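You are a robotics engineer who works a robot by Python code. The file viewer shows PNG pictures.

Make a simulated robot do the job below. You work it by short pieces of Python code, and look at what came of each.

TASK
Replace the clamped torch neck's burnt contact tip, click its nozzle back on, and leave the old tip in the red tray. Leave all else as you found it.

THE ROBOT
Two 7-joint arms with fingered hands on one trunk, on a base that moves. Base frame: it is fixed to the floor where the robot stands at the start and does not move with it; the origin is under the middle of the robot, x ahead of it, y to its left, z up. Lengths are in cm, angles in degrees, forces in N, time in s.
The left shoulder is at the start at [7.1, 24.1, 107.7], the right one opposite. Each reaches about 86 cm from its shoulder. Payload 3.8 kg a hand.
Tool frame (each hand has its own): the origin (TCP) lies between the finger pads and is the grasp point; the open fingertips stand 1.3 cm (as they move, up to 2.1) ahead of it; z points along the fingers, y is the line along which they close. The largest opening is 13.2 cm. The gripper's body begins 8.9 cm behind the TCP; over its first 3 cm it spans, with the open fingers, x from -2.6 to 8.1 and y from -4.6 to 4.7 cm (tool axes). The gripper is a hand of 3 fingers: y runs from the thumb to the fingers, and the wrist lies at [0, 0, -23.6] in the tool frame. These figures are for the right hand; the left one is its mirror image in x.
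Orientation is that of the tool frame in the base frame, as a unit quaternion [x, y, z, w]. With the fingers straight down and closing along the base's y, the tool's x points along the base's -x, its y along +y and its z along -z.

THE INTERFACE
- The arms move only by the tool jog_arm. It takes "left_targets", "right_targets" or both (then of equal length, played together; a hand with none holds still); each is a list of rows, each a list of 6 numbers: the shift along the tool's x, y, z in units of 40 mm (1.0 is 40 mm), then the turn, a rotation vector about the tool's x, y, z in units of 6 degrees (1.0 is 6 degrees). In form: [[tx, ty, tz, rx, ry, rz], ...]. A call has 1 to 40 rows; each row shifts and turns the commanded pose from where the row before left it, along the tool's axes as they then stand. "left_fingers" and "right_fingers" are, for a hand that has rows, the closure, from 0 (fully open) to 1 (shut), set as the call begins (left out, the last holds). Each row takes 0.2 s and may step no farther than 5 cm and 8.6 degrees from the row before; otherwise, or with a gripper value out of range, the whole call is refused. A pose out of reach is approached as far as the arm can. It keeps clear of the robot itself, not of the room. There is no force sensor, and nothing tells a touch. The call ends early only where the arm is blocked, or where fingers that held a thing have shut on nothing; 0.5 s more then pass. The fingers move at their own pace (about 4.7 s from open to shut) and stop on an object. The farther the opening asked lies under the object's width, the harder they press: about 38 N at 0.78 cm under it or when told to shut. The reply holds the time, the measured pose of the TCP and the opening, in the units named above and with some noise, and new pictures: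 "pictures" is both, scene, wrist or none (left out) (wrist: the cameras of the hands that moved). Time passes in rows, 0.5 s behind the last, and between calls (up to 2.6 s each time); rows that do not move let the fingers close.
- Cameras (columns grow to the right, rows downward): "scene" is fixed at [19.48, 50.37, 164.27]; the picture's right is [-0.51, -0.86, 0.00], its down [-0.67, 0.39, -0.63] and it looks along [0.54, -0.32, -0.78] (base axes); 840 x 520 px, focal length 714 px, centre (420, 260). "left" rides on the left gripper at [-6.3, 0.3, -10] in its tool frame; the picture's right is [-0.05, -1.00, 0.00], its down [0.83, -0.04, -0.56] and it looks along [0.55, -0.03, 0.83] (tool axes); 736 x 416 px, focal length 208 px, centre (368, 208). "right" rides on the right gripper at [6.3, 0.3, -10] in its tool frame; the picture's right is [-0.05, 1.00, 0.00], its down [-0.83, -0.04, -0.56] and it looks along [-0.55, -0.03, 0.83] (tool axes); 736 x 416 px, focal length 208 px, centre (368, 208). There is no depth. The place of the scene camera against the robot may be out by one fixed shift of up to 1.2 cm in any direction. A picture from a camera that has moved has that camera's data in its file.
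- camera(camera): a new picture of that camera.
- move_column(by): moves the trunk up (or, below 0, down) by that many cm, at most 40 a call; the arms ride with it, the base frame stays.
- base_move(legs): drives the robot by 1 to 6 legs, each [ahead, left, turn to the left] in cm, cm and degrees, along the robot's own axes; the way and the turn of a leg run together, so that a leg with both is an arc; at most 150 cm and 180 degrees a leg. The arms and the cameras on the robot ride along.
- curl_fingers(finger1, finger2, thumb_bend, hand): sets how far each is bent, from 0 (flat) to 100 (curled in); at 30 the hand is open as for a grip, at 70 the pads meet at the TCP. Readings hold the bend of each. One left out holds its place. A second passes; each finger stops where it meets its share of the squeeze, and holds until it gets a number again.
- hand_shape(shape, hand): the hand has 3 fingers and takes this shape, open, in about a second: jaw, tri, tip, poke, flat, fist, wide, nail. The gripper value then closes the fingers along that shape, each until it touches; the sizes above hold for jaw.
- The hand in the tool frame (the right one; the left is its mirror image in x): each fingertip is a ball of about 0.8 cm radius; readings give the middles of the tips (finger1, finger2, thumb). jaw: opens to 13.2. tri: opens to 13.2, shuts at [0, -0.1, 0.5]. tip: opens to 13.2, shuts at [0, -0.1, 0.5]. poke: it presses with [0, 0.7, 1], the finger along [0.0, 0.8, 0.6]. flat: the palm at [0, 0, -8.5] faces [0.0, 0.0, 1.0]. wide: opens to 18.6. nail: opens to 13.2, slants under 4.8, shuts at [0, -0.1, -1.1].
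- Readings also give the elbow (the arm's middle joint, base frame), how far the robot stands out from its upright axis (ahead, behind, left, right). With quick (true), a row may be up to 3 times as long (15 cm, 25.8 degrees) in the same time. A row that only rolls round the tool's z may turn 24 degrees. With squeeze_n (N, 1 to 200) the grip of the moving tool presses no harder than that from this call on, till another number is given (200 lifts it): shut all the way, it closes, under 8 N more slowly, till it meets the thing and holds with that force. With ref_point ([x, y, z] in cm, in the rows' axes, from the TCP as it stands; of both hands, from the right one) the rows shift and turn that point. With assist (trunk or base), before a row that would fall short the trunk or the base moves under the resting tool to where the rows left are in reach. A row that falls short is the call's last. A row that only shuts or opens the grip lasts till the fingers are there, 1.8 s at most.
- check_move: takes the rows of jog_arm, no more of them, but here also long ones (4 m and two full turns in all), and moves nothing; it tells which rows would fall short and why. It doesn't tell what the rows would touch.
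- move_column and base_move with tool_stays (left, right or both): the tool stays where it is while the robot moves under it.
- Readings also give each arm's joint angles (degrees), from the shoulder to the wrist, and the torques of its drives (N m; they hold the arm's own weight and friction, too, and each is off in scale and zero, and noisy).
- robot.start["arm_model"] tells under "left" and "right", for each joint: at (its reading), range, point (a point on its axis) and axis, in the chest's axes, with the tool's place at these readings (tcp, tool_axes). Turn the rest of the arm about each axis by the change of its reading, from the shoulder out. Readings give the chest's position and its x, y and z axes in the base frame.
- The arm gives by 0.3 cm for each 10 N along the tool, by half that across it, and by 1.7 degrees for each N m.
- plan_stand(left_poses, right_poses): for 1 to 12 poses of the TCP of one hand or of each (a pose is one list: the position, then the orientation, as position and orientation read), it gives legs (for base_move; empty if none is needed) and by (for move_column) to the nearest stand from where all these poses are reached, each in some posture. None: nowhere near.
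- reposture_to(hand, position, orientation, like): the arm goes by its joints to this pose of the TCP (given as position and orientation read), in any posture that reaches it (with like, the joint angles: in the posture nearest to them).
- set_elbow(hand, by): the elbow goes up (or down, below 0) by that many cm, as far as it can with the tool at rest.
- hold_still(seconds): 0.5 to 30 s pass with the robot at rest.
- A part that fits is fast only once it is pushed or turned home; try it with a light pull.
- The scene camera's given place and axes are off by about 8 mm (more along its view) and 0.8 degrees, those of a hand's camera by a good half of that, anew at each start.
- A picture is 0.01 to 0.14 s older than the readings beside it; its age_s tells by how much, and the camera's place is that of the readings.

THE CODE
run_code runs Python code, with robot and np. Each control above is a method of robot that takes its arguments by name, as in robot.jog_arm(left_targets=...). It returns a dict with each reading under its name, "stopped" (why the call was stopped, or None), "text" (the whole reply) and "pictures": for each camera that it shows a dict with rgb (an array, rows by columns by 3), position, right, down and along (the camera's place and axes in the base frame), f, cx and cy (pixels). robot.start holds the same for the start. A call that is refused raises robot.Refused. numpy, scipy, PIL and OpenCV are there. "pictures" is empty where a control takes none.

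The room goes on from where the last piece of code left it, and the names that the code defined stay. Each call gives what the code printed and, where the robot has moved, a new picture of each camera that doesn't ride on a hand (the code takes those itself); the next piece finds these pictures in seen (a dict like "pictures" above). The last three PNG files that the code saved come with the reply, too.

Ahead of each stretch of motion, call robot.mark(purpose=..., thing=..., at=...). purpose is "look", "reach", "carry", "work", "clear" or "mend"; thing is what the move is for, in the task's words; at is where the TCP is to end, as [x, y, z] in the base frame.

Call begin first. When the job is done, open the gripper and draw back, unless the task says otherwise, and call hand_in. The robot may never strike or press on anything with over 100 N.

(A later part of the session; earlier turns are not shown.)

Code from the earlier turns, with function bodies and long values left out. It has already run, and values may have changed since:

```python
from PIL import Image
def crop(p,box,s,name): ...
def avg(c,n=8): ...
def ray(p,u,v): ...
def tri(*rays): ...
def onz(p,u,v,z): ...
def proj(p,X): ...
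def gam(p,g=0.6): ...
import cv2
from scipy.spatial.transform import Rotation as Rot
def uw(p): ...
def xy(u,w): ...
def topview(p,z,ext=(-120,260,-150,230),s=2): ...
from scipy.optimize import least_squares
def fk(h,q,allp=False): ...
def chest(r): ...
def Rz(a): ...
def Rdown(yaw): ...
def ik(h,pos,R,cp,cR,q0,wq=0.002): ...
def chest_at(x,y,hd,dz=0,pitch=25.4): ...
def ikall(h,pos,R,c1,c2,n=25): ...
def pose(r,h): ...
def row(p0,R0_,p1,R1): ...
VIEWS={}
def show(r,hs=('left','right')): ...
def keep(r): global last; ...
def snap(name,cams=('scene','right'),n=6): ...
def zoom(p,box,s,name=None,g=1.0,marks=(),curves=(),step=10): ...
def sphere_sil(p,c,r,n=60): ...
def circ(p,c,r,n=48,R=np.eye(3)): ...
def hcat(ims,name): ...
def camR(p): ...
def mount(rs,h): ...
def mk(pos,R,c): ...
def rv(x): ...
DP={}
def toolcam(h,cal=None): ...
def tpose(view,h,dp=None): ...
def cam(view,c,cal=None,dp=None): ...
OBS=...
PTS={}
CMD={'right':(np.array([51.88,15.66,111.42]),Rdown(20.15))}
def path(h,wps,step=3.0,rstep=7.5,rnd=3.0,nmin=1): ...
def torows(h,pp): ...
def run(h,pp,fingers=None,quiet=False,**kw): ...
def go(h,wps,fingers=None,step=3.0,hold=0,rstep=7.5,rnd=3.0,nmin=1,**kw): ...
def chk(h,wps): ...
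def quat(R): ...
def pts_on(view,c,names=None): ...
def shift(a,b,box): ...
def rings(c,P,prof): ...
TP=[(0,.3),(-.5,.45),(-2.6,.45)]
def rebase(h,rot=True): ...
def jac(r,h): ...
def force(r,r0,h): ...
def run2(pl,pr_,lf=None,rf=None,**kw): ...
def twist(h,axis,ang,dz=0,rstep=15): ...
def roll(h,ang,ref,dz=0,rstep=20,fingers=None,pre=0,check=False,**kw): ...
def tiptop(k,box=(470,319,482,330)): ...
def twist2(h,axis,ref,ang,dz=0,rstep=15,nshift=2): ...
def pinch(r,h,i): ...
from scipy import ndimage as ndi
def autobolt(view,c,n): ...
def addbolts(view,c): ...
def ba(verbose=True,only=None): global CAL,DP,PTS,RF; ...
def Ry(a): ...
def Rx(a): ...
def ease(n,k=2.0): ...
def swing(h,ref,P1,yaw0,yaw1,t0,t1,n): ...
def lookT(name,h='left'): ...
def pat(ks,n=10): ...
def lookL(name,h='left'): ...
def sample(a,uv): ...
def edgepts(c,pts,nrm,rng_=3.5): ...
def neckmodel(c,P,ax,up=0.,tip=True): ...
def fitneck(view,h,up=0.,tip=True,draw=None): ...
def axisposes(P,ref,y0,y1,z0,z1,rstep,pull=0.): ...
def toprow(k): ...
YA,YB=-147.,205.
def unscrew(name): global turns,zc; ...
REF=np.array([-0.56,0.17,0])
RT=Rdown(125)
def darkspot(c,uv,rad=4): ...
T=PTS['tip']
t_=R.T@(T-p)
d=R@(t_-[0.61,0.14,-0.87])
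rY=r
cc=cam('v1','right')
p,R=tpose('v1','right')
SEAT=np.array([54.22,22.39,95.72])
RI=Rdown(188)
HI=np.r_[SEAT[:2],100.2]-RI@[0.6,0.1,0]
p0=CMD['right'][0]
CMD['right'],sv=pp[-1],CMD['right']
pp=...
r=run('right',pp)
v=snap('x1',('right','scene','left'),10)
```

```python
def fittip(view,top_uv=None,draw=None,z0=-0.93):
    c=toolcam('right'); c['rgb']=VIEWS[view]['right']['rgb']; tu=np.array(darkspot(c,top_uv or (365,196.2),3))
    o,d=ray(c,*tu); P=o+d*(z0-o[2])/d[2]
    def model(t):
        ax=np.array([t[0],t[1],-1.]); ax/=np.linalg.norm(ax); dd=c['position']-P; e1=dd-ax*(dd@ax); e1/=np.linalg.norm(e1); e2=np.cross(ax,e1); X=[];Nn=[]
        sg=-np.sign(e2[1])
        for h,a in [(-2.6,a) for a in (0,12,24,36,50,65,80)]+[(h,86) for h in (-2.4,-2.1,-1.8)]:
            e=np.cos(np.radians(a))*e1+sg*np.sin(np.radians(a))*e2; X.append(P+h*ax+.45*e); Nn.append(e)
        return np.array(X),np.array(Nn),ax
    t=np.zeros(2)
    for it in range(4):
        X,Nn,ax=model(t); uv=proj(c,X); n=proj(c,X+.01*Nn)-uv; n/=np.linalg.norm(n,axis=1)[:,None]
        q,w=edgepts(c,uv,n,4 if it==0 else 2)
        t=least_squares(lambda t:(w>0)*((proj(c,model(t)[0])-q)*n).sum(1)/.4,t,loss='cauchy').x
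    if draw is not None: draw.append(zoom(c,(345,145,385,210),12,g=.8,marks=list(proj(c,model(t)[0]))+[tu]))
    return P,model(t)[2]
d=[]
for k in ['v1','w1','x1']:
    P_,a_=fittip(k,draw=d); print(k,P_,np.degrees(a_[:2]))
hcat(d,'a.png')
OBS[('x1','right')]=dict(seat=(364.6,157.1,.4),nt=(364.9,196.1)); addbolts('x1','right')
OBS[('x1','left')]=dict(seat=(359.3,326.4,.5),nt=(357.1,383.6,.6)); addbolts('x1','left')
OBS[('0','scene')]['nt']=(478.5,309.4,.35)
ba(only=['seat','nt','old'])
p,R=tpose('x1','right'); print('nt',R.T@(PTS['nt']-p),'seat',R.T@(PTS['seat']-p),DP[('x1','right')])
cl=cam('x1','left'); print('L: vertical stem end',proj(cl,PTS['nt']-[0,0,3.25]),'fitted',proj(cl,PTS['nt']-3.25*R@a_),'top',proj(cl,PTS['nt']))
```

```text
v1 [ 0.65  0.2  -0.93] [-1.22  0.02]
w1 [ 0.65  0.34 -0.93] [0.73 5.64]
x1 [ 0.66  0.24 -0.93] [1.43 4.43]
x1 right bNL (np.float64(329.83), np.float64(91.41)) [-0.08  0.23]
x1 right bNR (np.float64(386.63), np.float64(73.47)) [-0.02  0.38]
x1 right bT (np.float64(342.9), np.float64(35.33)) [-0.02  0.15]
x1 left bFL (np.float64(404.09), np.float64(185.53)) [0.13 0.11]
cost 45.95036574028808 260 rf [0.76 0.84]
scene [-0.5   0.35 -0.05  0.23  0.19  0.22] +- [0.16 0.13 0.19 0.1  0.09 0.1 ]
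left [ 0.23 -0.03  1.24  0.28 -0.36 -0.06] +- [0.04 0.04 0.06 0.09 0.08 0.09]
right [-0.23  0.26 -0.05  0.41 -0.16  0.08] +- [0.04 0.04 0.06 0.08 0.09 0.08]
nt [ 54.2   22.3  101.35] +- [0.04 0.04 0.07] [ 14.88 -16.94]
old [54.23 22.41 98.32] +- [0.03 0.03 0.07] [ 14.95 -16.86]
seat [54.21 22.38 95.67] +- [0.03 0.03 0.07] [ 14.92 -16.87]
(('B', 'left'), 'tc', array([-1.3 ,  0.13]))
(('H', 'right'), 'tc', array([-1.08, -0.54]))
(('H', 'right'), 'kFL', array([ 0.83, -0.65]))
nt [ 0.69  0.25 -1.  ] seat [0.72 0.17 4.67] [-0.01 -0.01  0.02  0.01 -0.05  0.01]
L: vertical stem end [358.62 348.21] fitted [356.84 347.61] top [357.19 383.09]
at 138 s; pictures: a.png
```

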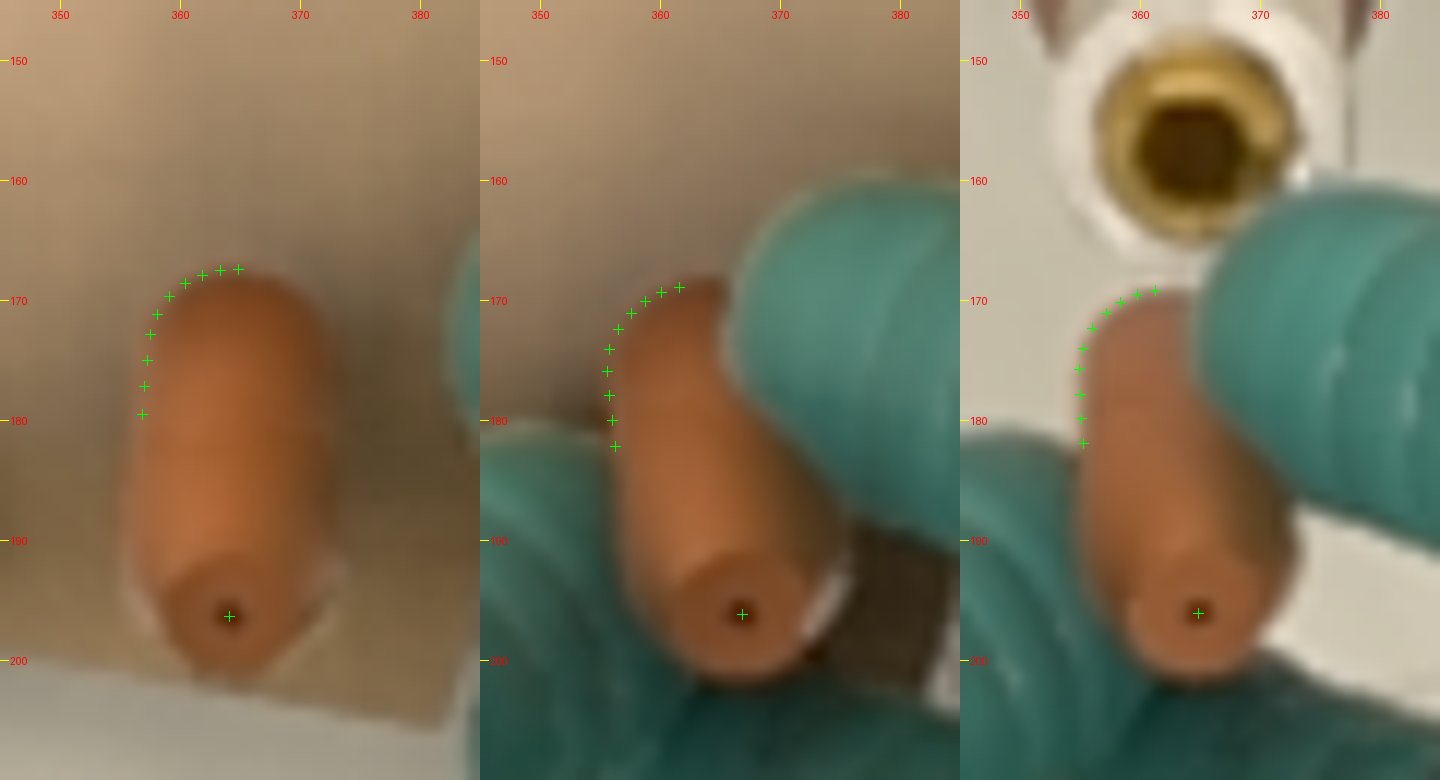

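```python
import inspect
v=snap('x2',('scene','right','left'))
show(last)
hcat([zoom(v['right'],(330,120,400,220),7,g=.8),zoom(v['left'],(335,290,385,390),7,g=.6),zoom(v['scene'],(440,280,510,380),7,g=.7)],'a.png')
Image.fromarray(v['scene']['rgb'].astype(np.uint8)).save('b.png')
Image.fromarray(v['right']['rgb'].astype(np.uint8)).save('c.png')
```

```text
t 137.5 stopped None base [16.58, 3.46, 20.1] chest [20.47, 4.71, 108.76]
left [ 63.44  41.18 100.43] yaw,tilt y,x [64.11  0.16  0.04] gap 0.07 tip [68.0, 74.0, 70.0] [[-1.19, 1.13, 0.48], [1.24, 0.09, 0.15], [0.03, -0.73, 0.27]]
   q [128.2, 63.3, -85.4, 82.2, -71.1, 94.7, 0.8] tau [15.31, 2.74, 5.88, -1.31, -0.03, 0.02, 0.05]
right [ 53.49  22.46 100.33] yaw,tilt y,x [-172.09    0.11   -0.01] gap 0.1 tip [69.0, 73.0, 69.0] [[1.17, 0.99, 0.62], [-1.22, 0.16, 0.33], [-0.02, -0.91, 0.4]]
   q [123.3, 32.8, -61.9, 96.9, 102.6, -103.1, -163.9] tau [13.57, 4.48, 5.35, -0.2, 0.01, 0.09, 0.13]
at 138 s; pictures: a.png, b.png, c.png
```

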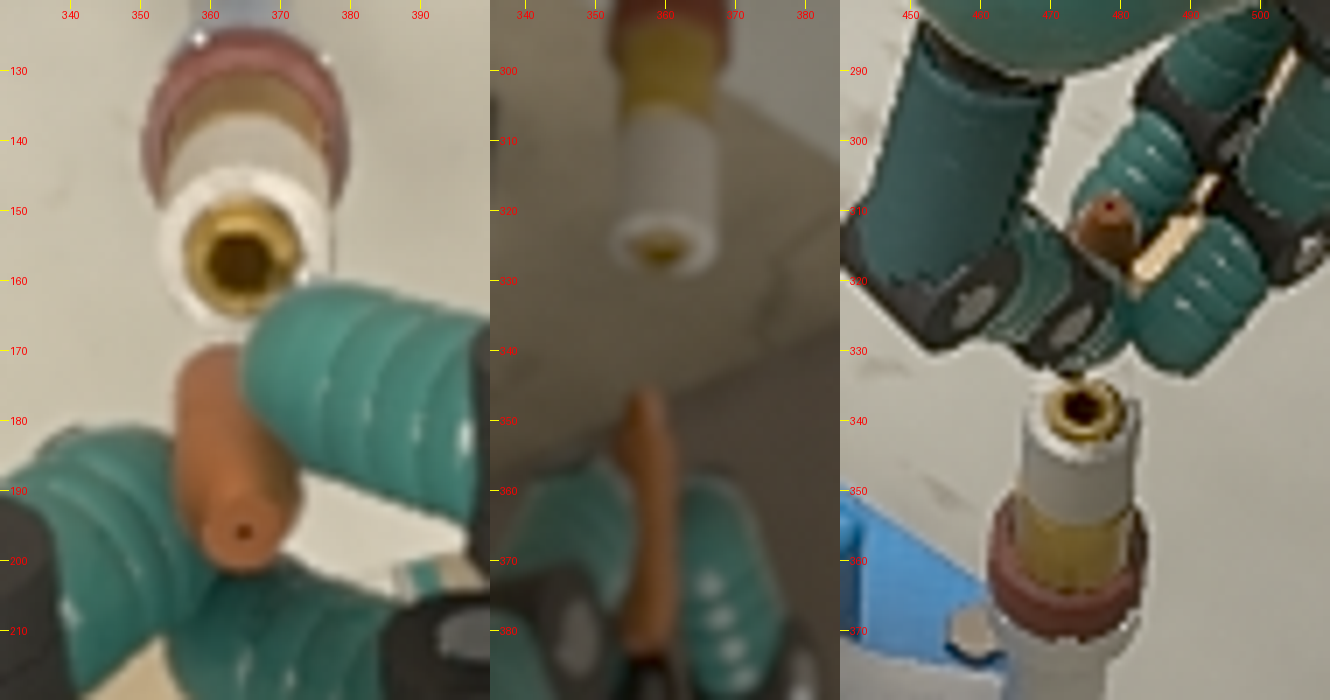

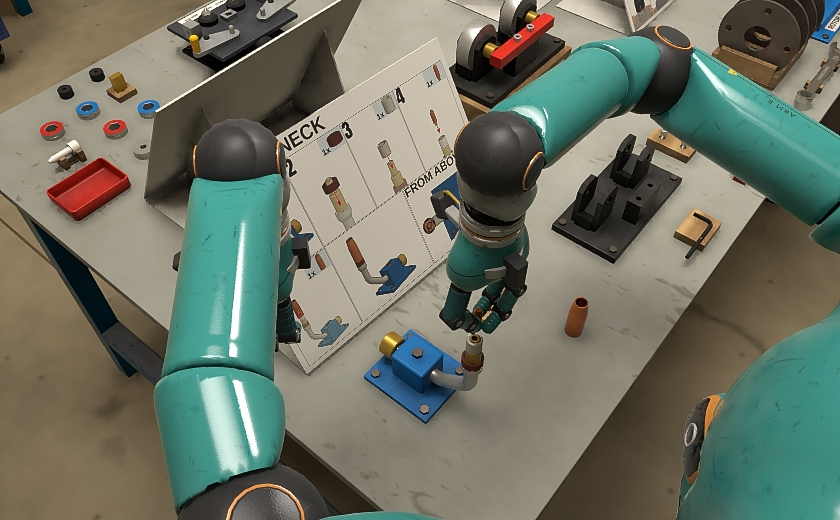

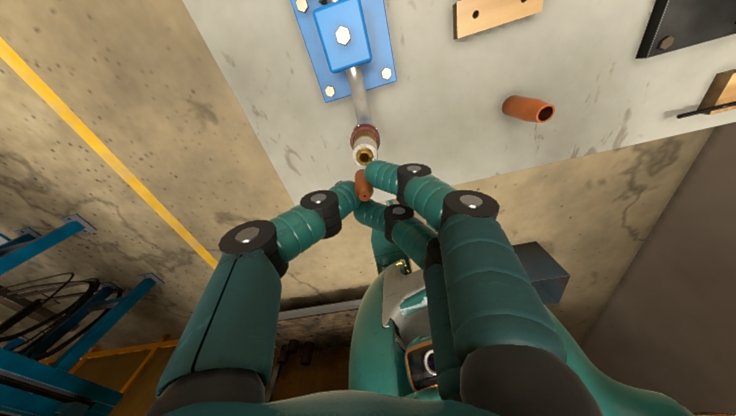

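```python
at=np.array([np.tan(np.radians(2.6)),np.tan(np.radians(4.4)),-1]); at/=np.linalg.norm(at)
def align(a,b):
    v=np.cross(a,b); s=np.linalg.norm(v); return Rot.from_rotvec(v/s*np.arctan2(s,a@b)).as_matrix() if s>1e-9 else np.eye(3)
RT=align(at,np.array([0,0,-1.]))
STEM=np.array([0.53,-0.01,2.4])
SEATC=CMD['right'][0]+CMD['right'][1]@np.array([0.72,0.17,4.67]); print(SEATC)
SEATC=np.array([54.31,22.36,95.6])
R1=Rdown(188)@RT
p1=SEATC+[0,0,0.45]-R1@STEM; print(p1)
chk('right',[(p1,R1)])
robot.mark(purpose='carry',thing='new contact tip',at=[float(x) for x in p1-[0,0,0.7]])
r=go('right',[(p1,R1)],step=0.7,rstep=3)
v=snap('y1',('scene','right','left'))
hcat([zoom(v['right'],(330,120,400,220),7,g=.8),zoom(v['left'],(335,290,385,390),7,g=.6),zoom(v['scene'],(440,280,510,380),7,g=.7)],'a.png')
d=[];P,ax=fittip('y1',draw=d); print(P,np.degrees(ax[:2]))
print(fitneck('y1','right',tip=False,draw=d)); hcat(d,'b.png')
p,R=pose(last,'right'); print('stem world',p+R@STEM)
```

```text
[54.35 22.34 95.53]
[53.65 22.44 98.42]
every row is in reach
right fingertips at the last pose, as now bent (base frame): [[55.0, 21.6, 98.1], [52.5, 22.0, 98.2], [53.5, 23.3, 98.2]]
t 138.7 stopped None base [16.58, 3.46, 20.1] chest [20.47, 4.71, 108.72]
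right [53.64 22.47 98.61] yaw,tilt y,x [-172.3    -3.12   -3.7 ] gap 0.1 tip [69.0, 73.0, 69.0] [[1.17, 0.99, 0.62], [-1.22, 0.16, 0.33], [-0.02, -0.91, 0.4]]
   q [126.7, 31.5, -68.7, 96.4, 103.1, -101.4, -163.6] tau [14.11, 4.86, 5.51, -0.77, -0.06, -0.16, 0.12]
   cmd [53.65 22.44 98.42] err [-0.01  0.03  0.19]
[ 0.65  0.24 -0.93] [0.72 4.59]
(array([0.78, 0.18, 0.3 ]), array([0.56, 0.12, 0.33]))
stem world [54.29 22.4  96.24]
at 139 s; pictures: scene, a.png, b.png
```

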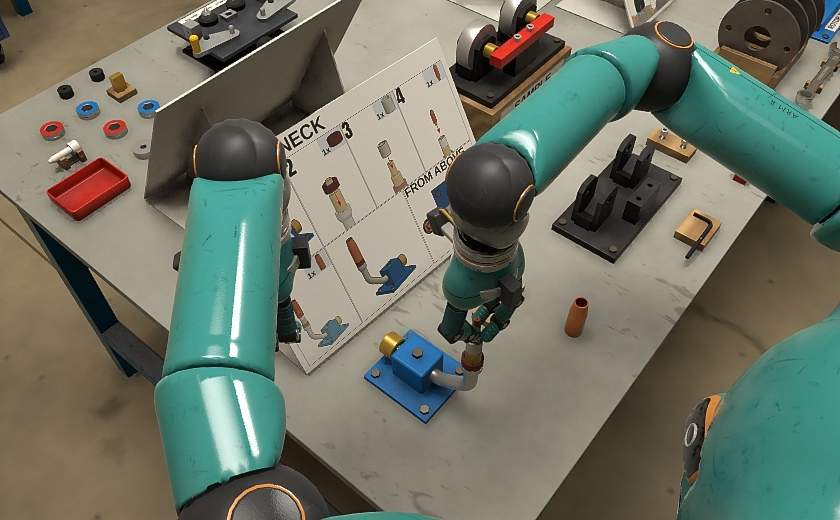

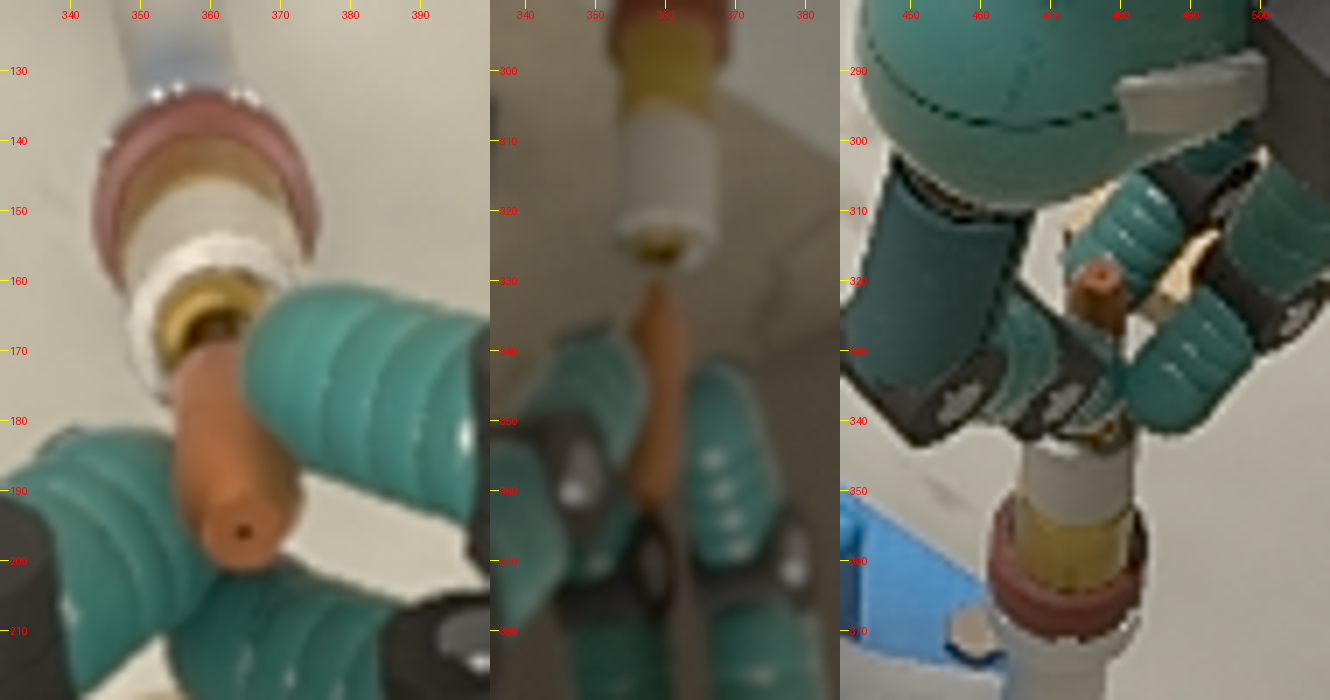

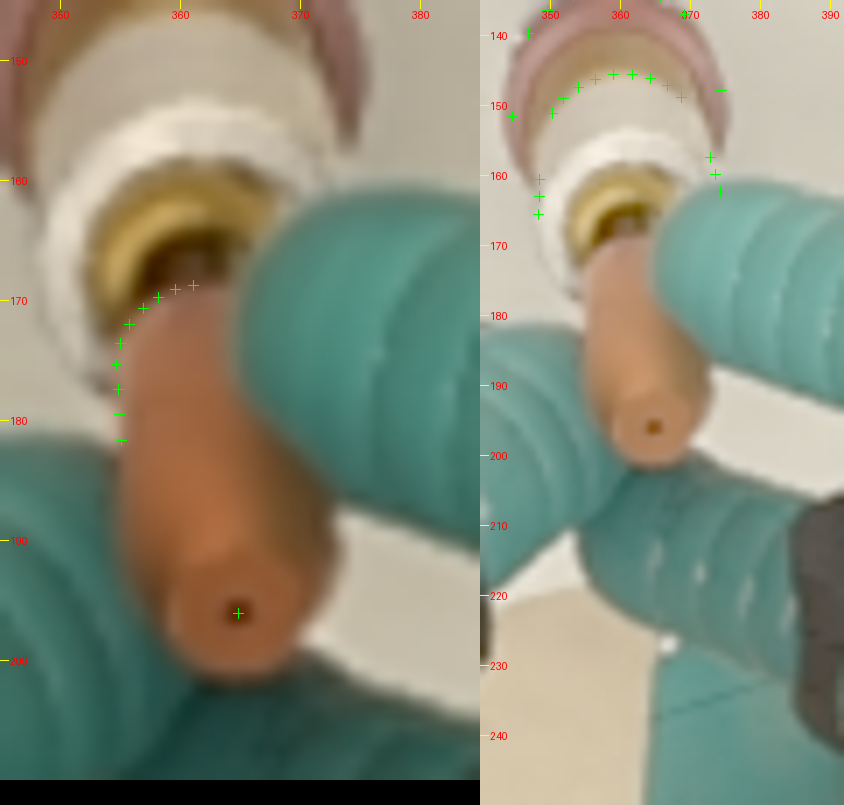

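```python
rfree=last
p2=CMD['right'][0]+[-0.02,-0.01,-0.95]
robot.mark(purpose='carry',thing='new contact tip',at=[float(x) for x in p2])
r=go('right',[(p2,None)],step=0.3)
def look3(name):
    v=snap(name,('scene','right','left'))
    hcat([zoom(v['right'],(330,120,400,220),7,g=.8),zoom(v['left'],(335,290,385,390),7,g=.6),zoom(v['scene'],(440,280,510,380),7,g=.7)],'a.png')
    return v
look3('y2')
print('force',force(r,rfree,'right'))
d=[];P,ax=fittip('y2',draw=d); print(P,np.degrees(ax[:2]))
print(fitneck('y2','right',tip=False,draw=d)); hcat(d,'b.png')
p,R=pose(last,'right'); print('stem world',p+R@STEM, toprow('y2'))
```

```text
t 139.7 stopped None base [16.58, 3.47, 20.1] chest [20.46, 4.71, 108.73]
right [53.74 22.49 97.75] yaw,tilt y,x [-172.3    -3.23   -3.57] gap 0.13 tip [69.0, 73.0, 69.0] [[1.23, 0.9, 0.63], [-1.22, 0.16, 0.33], [-0.02, -0.91, 0.4]]
   q [125.9, 31.4, -69.0, 96.9, 102.2, -100.8, -163.3] tau [12.6, 3.33, 4.51, -0.29, 0.1, 0.04, 0.14]
   cmd [53.63 22.43 97.47] err [0.11 0.06 0.28]
force [-0.93  0.3  -4.25]
[ 0.64  0.23 -0.93] [-3.04  2.01]
(array([ 0.78,  0.24, -0.55]), array([ 0.5 ,  0.19, -0.53]))
stem world [54.4  22.42 95.38] [102 146  87  52  40  37  35  44  64  79  96  90 110  60  35  33  31  23]
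at 140 s; pictures: scene, a.png, b.png
```

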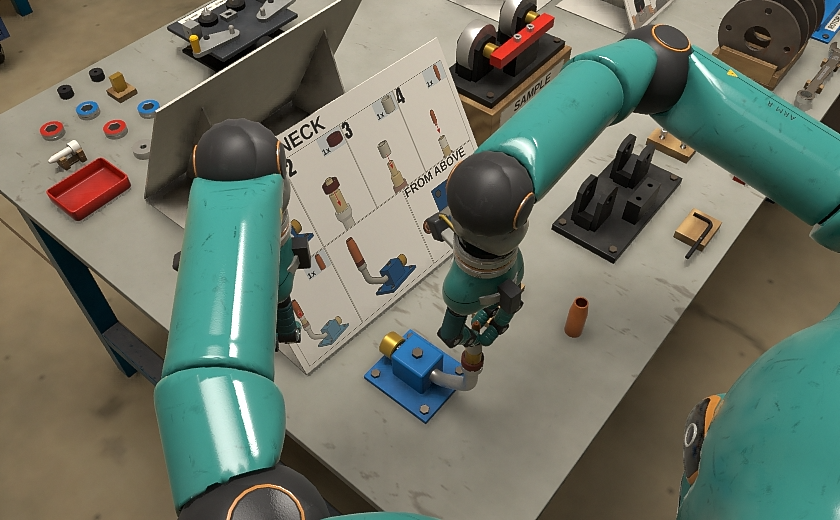

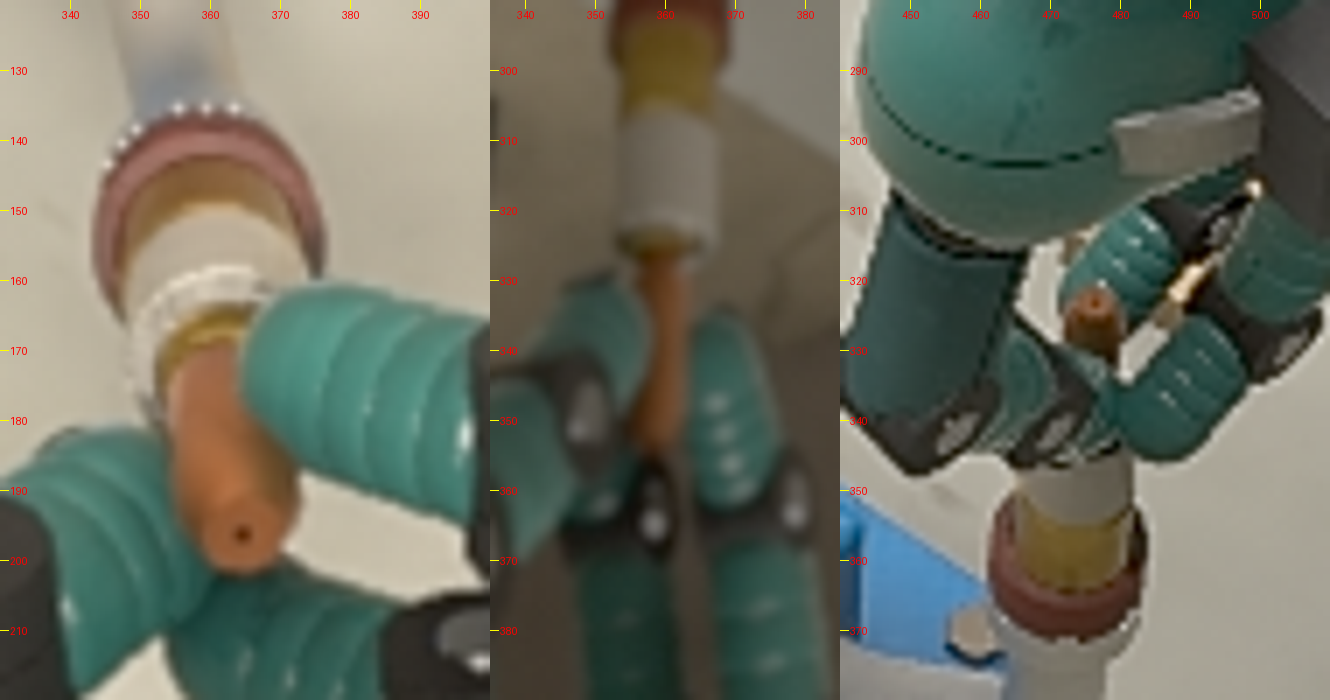

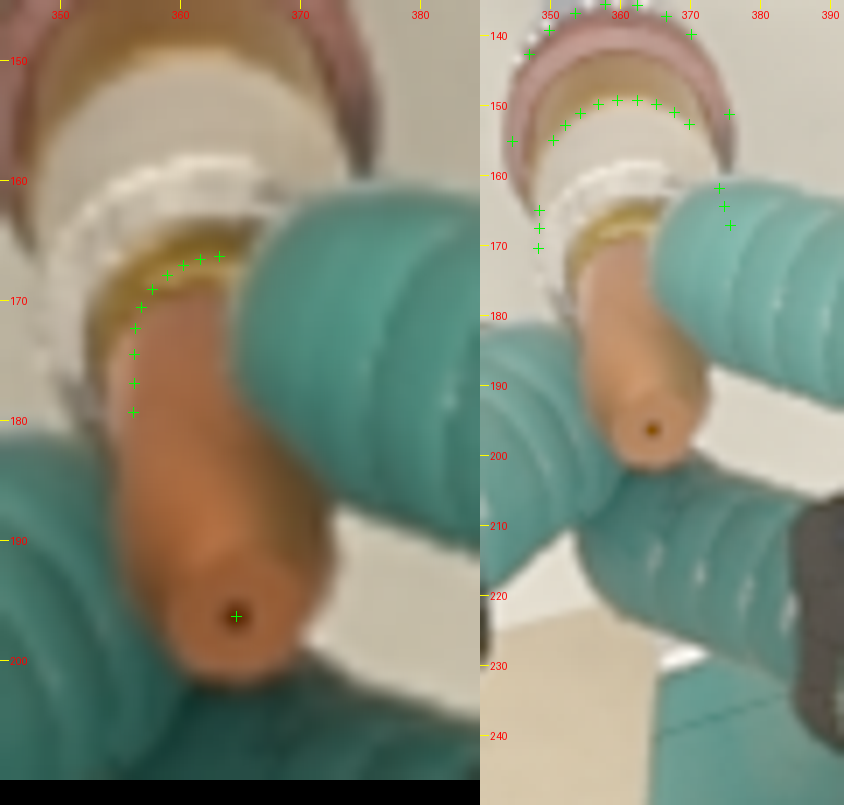

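```python
AX=CMD['right'][0]+CMD['right'][1]@STEM; print(AX)
pp=twist('right',AX,-338,dz=-0.12,rstep=17)
print(len(pp)); print(robot.check_move(right_targets=torows('right',pp))['text'])
robot.mark(purpose='work',thing='new contact tip',at=[float(x) for x in pp[-1][0]])
r=run('right',pp,quick=True)
look3('y3')
print('force',force(r,rfree,'right'))
d=[];print(fitneck('y3','right',tip=False,draw=d)); hcat(d,'b.png')
p,R=pose(last,'right'); print('stem world',p+R@STEM, toprow('y3'))
```

```text
[54.29 22.35 95.1 ]
21
every row is in reach
right fingertips at the last pose, as now bent (base frame): [[55.1, 22.0, 96.9], [52.7, 21.4, 97.1], [53.2, 22.9, 97.0]]
t 144.4 stopped None base [16.58, 3.46, 20.1] chest [20.48, 4.7, 108.68]
right [53.71 22.19 97.53] yaw,tilt y,x [-150.26   -4.26   -2.19] gap 0.19 tip [69.0, 73.0, 69.0] [[1.18, 0.87, 0.48], [-1.22, 0.16, 0.33], [-0.02, -0.91, 0.4]]
   q [157.1, 33.3, -108.6, 99.6, 128.6, -68.0, 161.4] tau [10.78, 3.37, 2.65, -1.77, 0.42, 0.04, 0.16]
   cmd [53.65 22.18 97.35] err [0.06 0.01 0.18]
force [-0.43  0.37 -7.58]
(array([ 0.79,  0.3 , -0.81]), array([ 0.59,  0.13, -0.75]))
stem world [54.34 22.37 95.16] [33 34 30 36 37 39 44 82  9 25  1 36 17 13 15 15 16 17]
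at 144 s; pictures: scene, a.png, b.png
```

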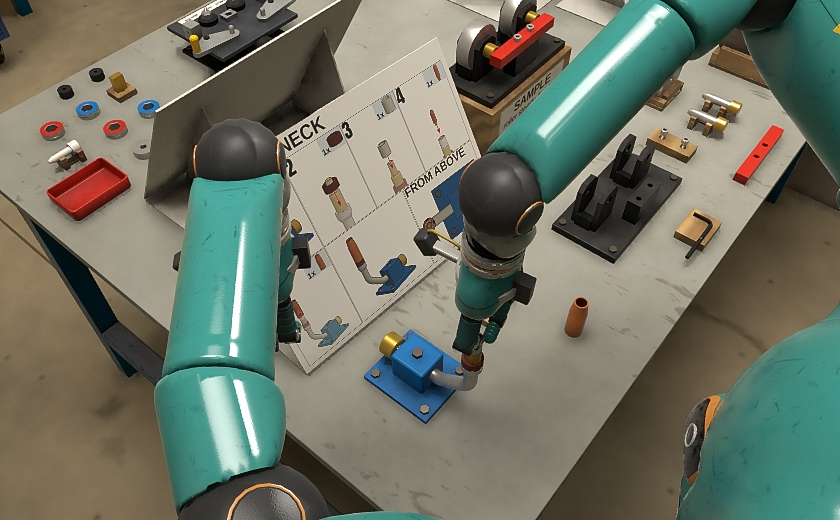

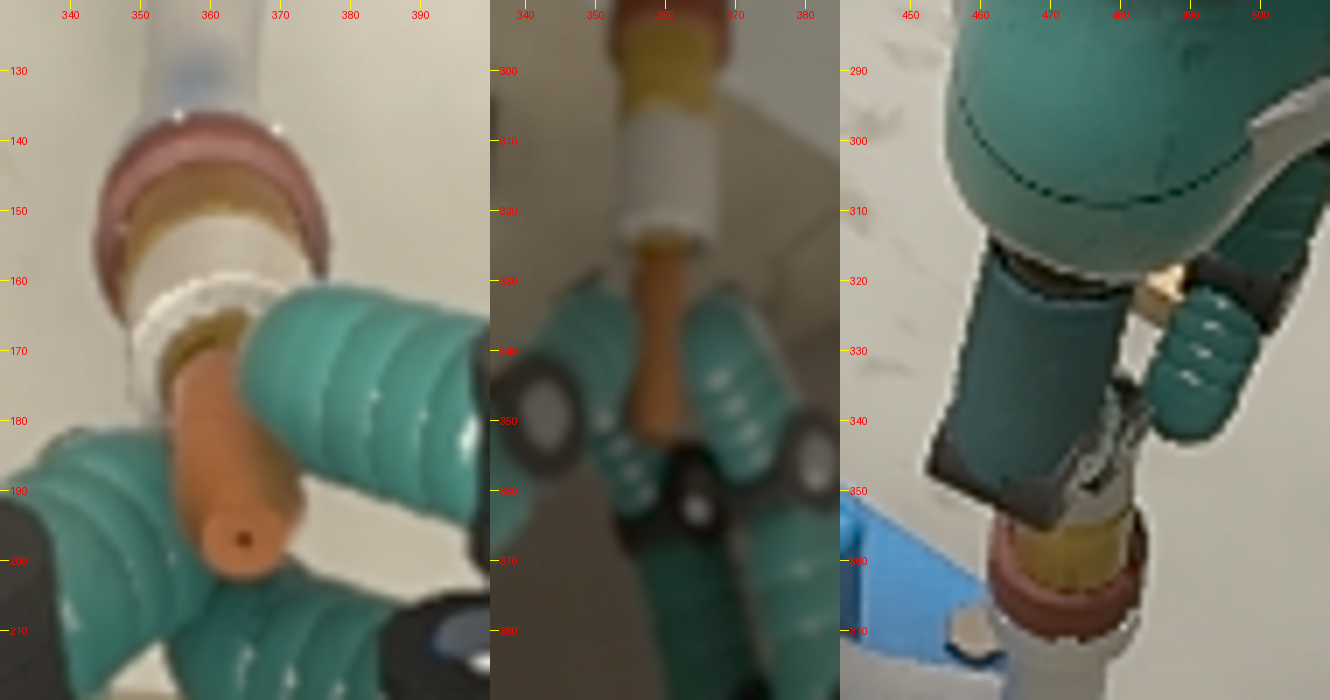

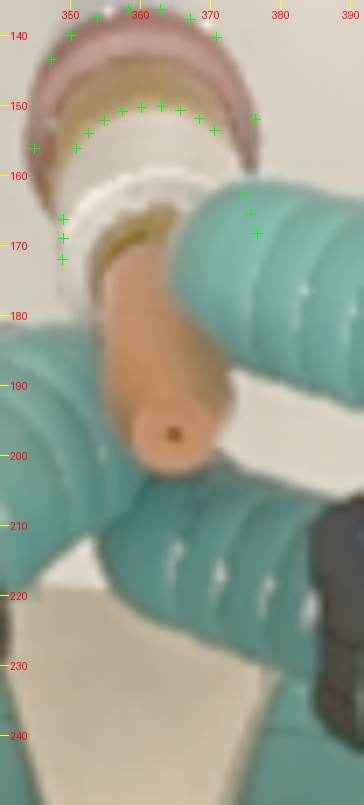

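```python
p3=CMD['right'][0]+[0,0,0.55]
robot.mark(purpose='work',thing='new contact tip',at=[float(x) for x in p3])
r0=last
r=go('right',[(p3,None)],step=0.3)
look3('y4')
print('force',force(r,r0,'right'))
print(fitneck('y4','right',tip=False))
hcat([zoom(VIEWS[k]['left'],(345,315,375,365),12,g=.5) for k in ['y2','y3','y4']],'b.png')
hcat([zoom(VIEWS[k]['right'],(340,135,385,210),9,g=.8) for k in ['y2','y3','y4']],'c.png')
for k in ['y2','y3','y4']: print(k,VIEWS[k]['left']['rgb'][348:358,357:360,0].mean(1).round(), VIEWS[k]['left']['rgb'][301:309,357:362,2].mean(1).round())
```

```text
t 145.1 stopped None base [16.58, 3.47, 20.1] chest [20.52, 4.67, 108.7]
right [53.71 22.24 97.77] yaw,tilt y,x [-149.92   -4.26   -2.18] gap 0.02 tip [69.0, 73.0, 70.0] [[1.13, 1.02, 0.59], [-1.22, 0.16, 0.33], [0.02, -0.87, 0.43]]
   q [157.3, 33.5, -108.4, 99.5, 128.8, -68.5, 161.1] tau [13.04, 5.22, 4.41, -3.15, 0.65, -0.45, 0.11]
   cmd [53.65 22.18 97.9 ] err [ 0.06  0.06 -0.13]
force [-1.1  -1.8   8.27]
(array([ 0.78,  0.24, -0.55]), array([ 0.56,  0.16, -0.51]))
y2 [45. 46. 46. 44. 39. 30. 22. 13.  6.  4.] [ 8.  7. 10. 18. 27. 36. 42. 45.]
y3 [54. 54. 53. 46. 33. 23. 17. 12.  9.  8.] [ 7.  7. 11. 19. 29. 38. 45. 47.]
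y4 [54. 54. 54. 48. 36. 23. 14.  9.  7.  7.] [ 8.  7.  7. 13. 25. 34. 42. 46.]
at 145 s; pictures: scene, a.png, b.png, c.png
```

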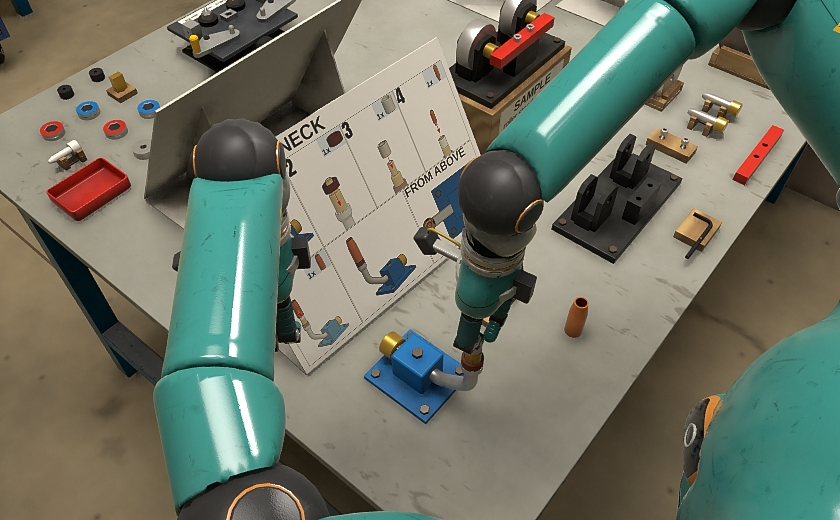

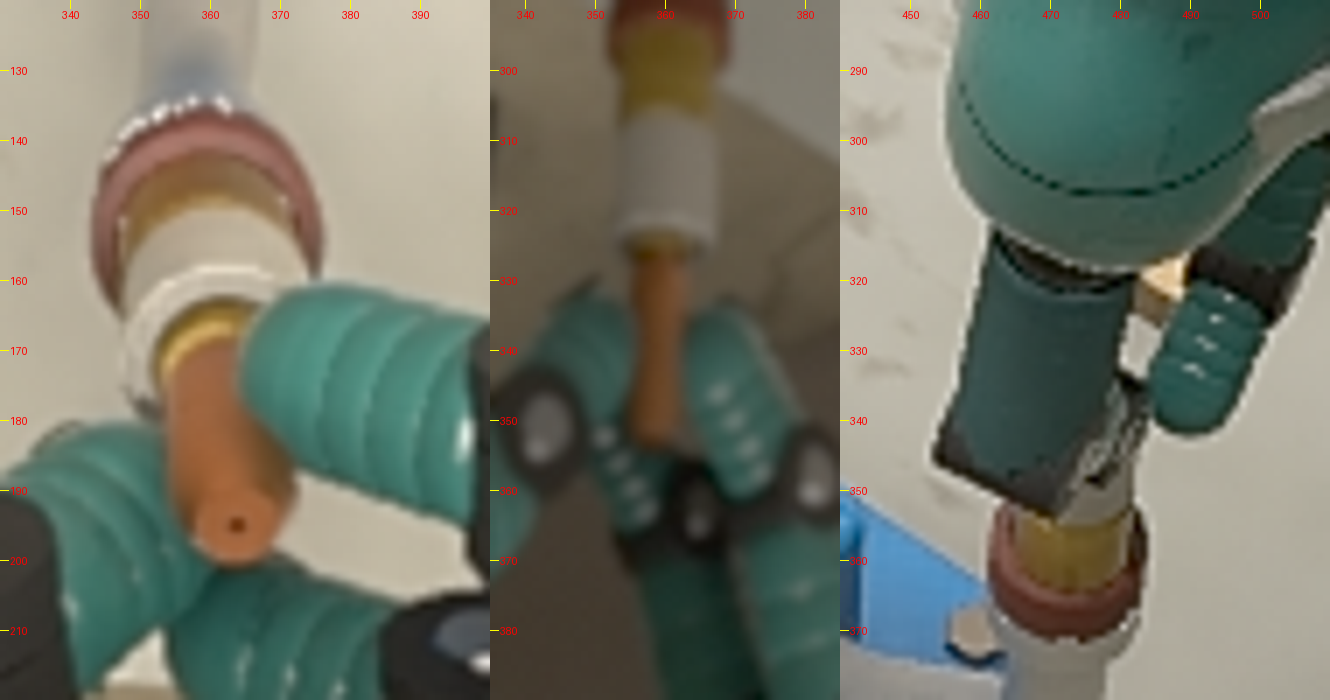

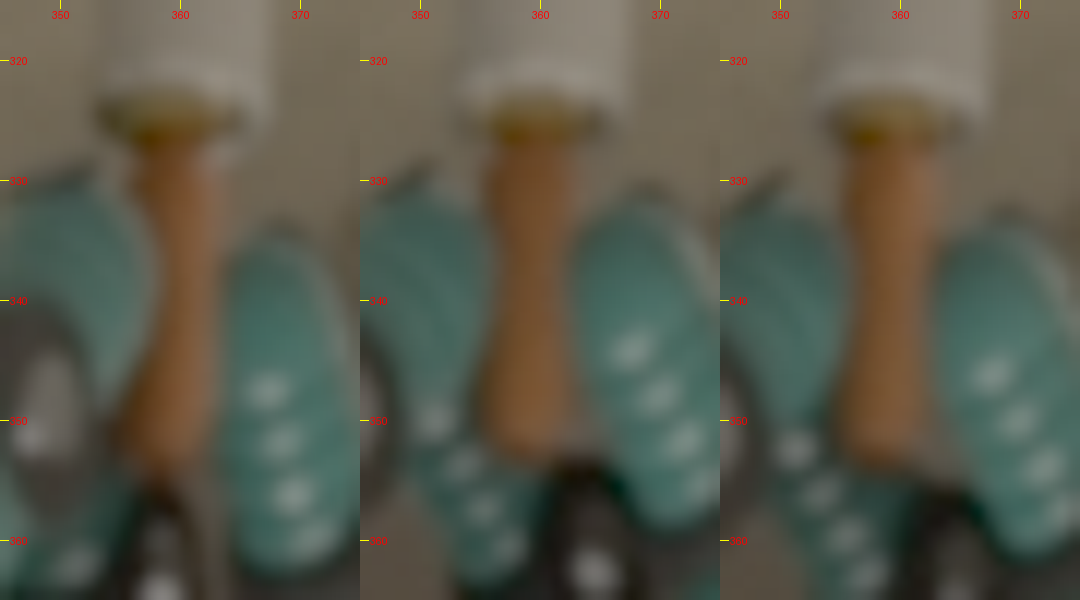

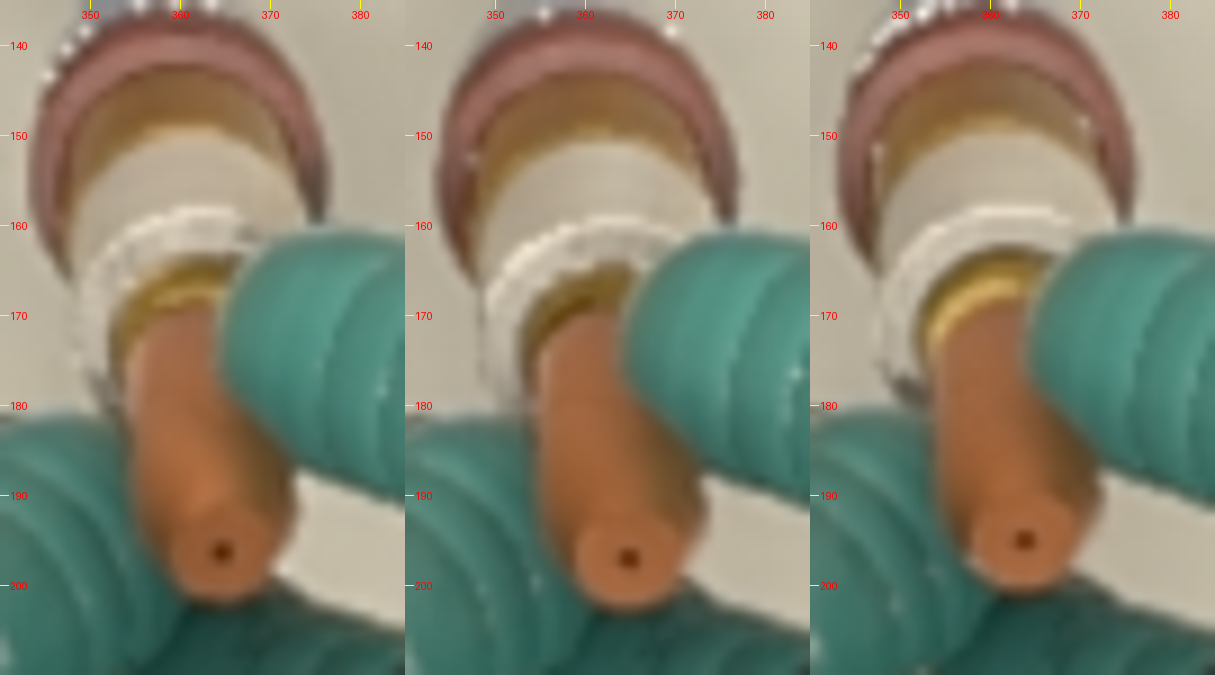

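```python
print([j['range'] for j in robot.start['arm_model']['right']['joints']] if isinstance(robot.start['arm_model']['right'],dict) and 'joints' in robot.start['arm_model']['right'] else robot.start['arm_model']['right'])
print(REF,YA,YB)
REFR=np.array([0.6,0.16,0]); OC=np.array([54.24,22.38,98.32])
def windback(y0,y1,z1,rstep=24,tilt0=None):
    p0,R0_=CMD['right']; ref0=R0_.T@(np.r_[OC[:2],p0[2]]-p0); n=2
    while abs(y1-y0)*np.diff(np.r_[0,ease(n)]).max()>rstep: n+=1
    rv0=Rot.from_matrix(Rdown(y0).T@R0_).as_rotvec(); out=[]
    for s in ease(n):
        k=min(1,2*s); R=Rdown(y0+s*(y1-y0))@Rot.from_rotvec(rv0*(1-k)).as_matrix()
        out.append((np.r_[OC[:2],p0[2]+s*(z1-p0[2])]-R@((1-k)*ref0+k*REFR),R))
    return out
pp=[CMD['right']]+windback(-150,192,97.62,22)
print(robot.check_move(right_targets=torows('right',pp))['text'])
```

```text
{'at': [129.67, 39.94, -49.63, 99.9, 115.16, -115.17, 8.66], 'range': [[-66.0, 170.0], [-23.0, 147.0], [-147.0, 147.0], [2.0, 144.0], [-164.0, 164.0], [-115.0, 115.0], [-172.0, 172.0]], 'point': [[2.0, -17.39, 0.0], [3.57, -23.3, 3.19], [10.44, -25.2, 9.74], [25.9, -27.02, 26.33], [24.97, -18.63, 31.63], [18.78, -0.52, 38.22], [21.14, -0.52, 33.25]], 'axis': [[0.0, -0.9553, 0.2955], [0.6383, -0.2275, -0.7354], [0.7099, -0.1956, 0.6766], [-0.6792, -0.4445, 0.5841], [-0.3058, 0.8948, 0.3254], [0.8927, 0.1506, 0.4247], [0.4296, 0.0, -0.903]], 'slides': [False, False, False, False, False, False, False], 'tcp': [28.93, -0.52, 16.88], 'tool_axes': [[-0.903, -0.0001, -0.4296], [-0.0001, 1.0, 0.0], [0.4296, 0.0, -0.903]]}
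[-0.56  0.17  0.  ] -147.0 205.0
every row is in reach
right fingertips at the last pose, as now bent (base frame): [[54.9, 21.7, 97.0], [52.4, 22.0, 97.3], [53.4, 23.3, 97.2]]
at 145 s; pictures: scene
```

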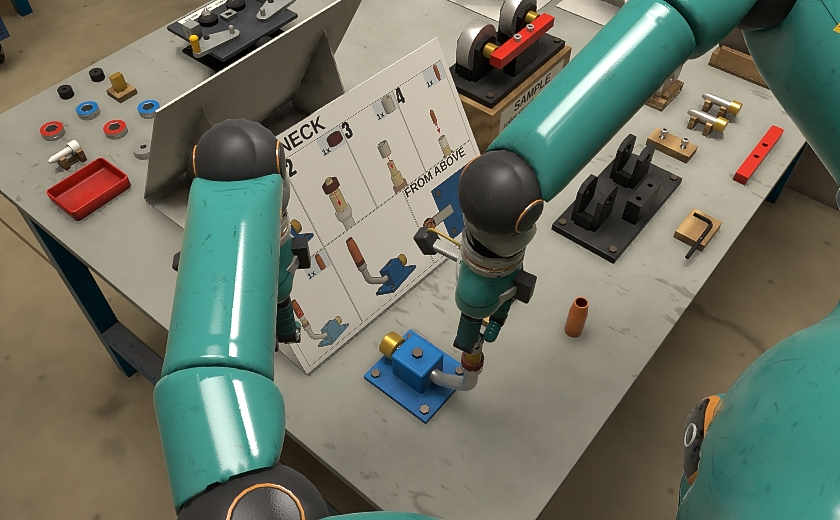

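```python
robot.mark(purpose='work',thing='new contact tip',at=[float(x) for x in pp[-1][0]])
r=run('right',pp,fingers=0.86,quick=True)
look3('z1a')
print(fitneck('z1a','right',up=0.38),toprow('z1a'))
def lrow(k): print(k,VIEWS[k]['left']['rgb'][344:357,357:360,0].mean(1).round(), VIEWS[k]['left']['rgb'][301:309,357:362,2].mean(1).round())
lrow('z1a')
```

```text
t 150.0 stopped None base [16.58, 3.46, 20.1] chest [20.35, 4.64, 108.72]
right [53.5  22.37 97.62] yaw,tilt y,x [-167.83    0.35    0.08] gap 1.79 tip [64.0, 65.0, 65.0] [[1.16, 1.73, 0.53], [-1.21, 1.59, 0.51], [-0.01, -1.83, 0.42]]
   q [123.7, 34.1, -67.5, 99.0, 102.9, -97.4, -168.4] tau [14.62, 3.85, 5.49, -0.89, 0.05, -0.05, 0.14]
   cmd [53.62 22.41 97.62] err [-0.12 -0.04  0.  ]
(array([ 0.97,  0.2 , -1.02]), array([ 0.72,  0.12, -0.7 ])) [186 192 196  81  60  64  65  68  96  91  76  59  90  84  70  69  69  69]
z1a [55. 56. 56. 56. 57. 57. 55. 49. 39. 28. 20. 13. 10.] [ 7.  6.  9. 18. 26. 34. 41. 44.]
at 150 s; pictures: scene, a.png
```

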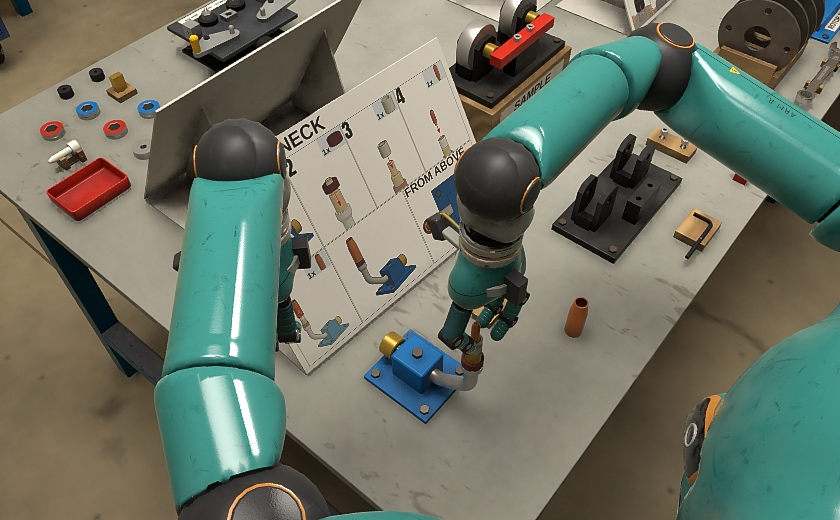

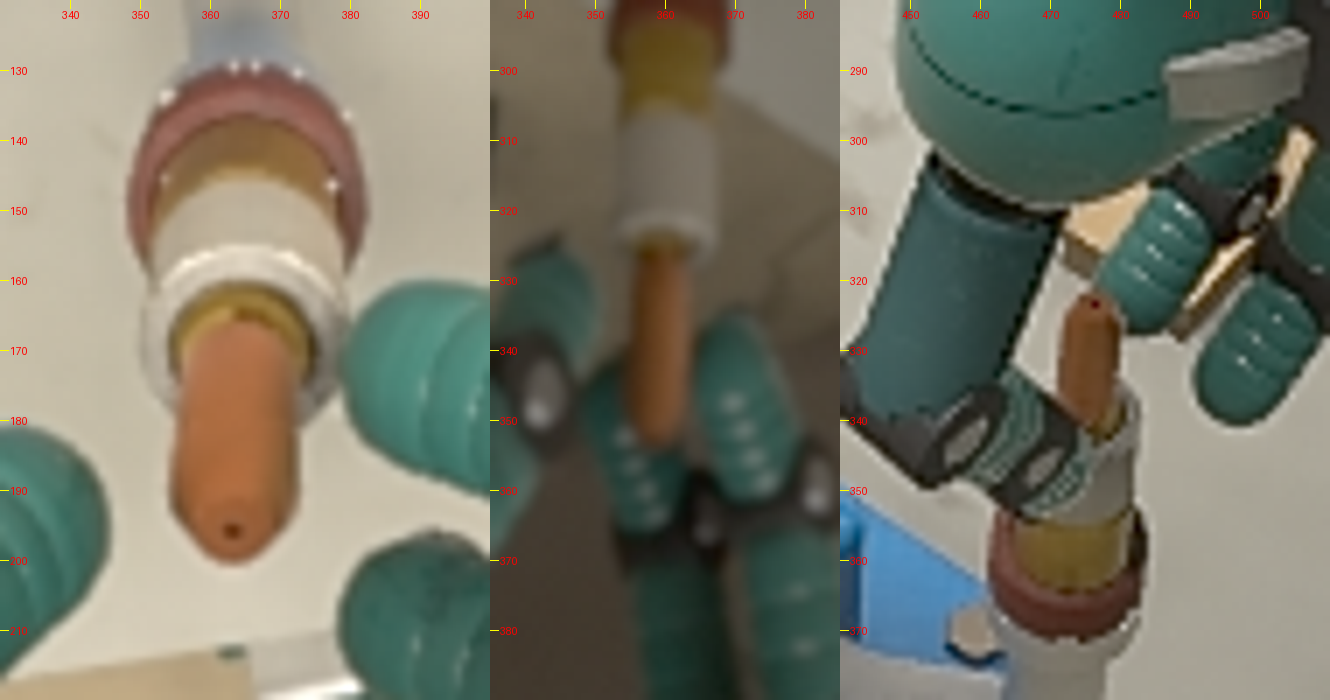

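```python
OC=np.array([54.31,22.38,98.32]); RA,RB=192,-152
zr=97.62; rturns=338/360
def screw(name,sq=12,y1=None):
    global zr,rturns
    y1=RB if y1 is None else y1
    st=(np.r_[OC[:2],zr]-Rdown(RA)@REFR,Rdown(RA))
    dz=0.1*(RA-y1)/360
    pp=[st,st]+axisposes(OC,REFR,RA,y1,zr,zr-dz,21) if np.linalg.norm(st[0]-CMD['right'][0])>1e-3 else [st]+axisposes(OC,REFR,RA,y1,zr,zr-dz,21)
    robot.mark(purpose='work',thing='new contact tip',at=[float(x) for x in pp[-1][0]])
    r=run('right',pp,fingers=1.0,quick=True,squeeze_n=sq); zr-=dz; rturns+=(RA-y1)/360
    print('turns',rturns); pinch(r,'right',0); look3(name); lrow(name)
def back(name,y0=None):
    y0=RB if y0 is None else y0
    pp=[CMD['right']]+windback(y0,RA,zr,24)
    robot.mark(purpose='work',thing='new contact tip',at=[float(x) for x in pp[-1][0]])
    r=run('right',pp,fingers=0.87,quick=True,quiet=True)
    look3(name); lrow(name); print(r['stopped'],pose(r,'right')[0],fitneck(name,'right',up=max(0,0.48-0.1*rturns)),toprow(name))
    c=VIEWS[name]['scene']; print('scene top',darkspot(c,(476.1,323+0.45*rturns),1.6))
screw('z1')
```

```text
t 154.8 stopped None base [16.58, 3.46, 20.1] chest [20.31, 4.72, 108.68]
right [53.53 22.29 97.41] yaw,tilt y,x [-152.34    0.28    0.17] gap 0.0 tip [68.0, 73.0, 70.0] [[1.23, 1.05, 0.58], [-1.23, 0.26, 0.21], [0.03, -0.85, 0.35]]
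   q [155.6, 35.6, -108.9, 99.5, 131.5, -65.8, 160.2] tau [12.79, 5.3, 2.71, -4.18, -0.24, 0.02, 0.11]
   cmd [53.71 22.24 97.52] err [-0.18  0.05 -0.11]
turns 1.8944444444444444
pinch dist 2.25 mid [0.63 0.1  0.46] dz 0.23
z1 [51. 52. 53. 54. 55. 54. 51. 43. 32. 20. 11.  8.  9.] [ 8.  7. 11. 20. 29. 38. 43. 46.]
at 155 s; pictures: scene, a.png
```

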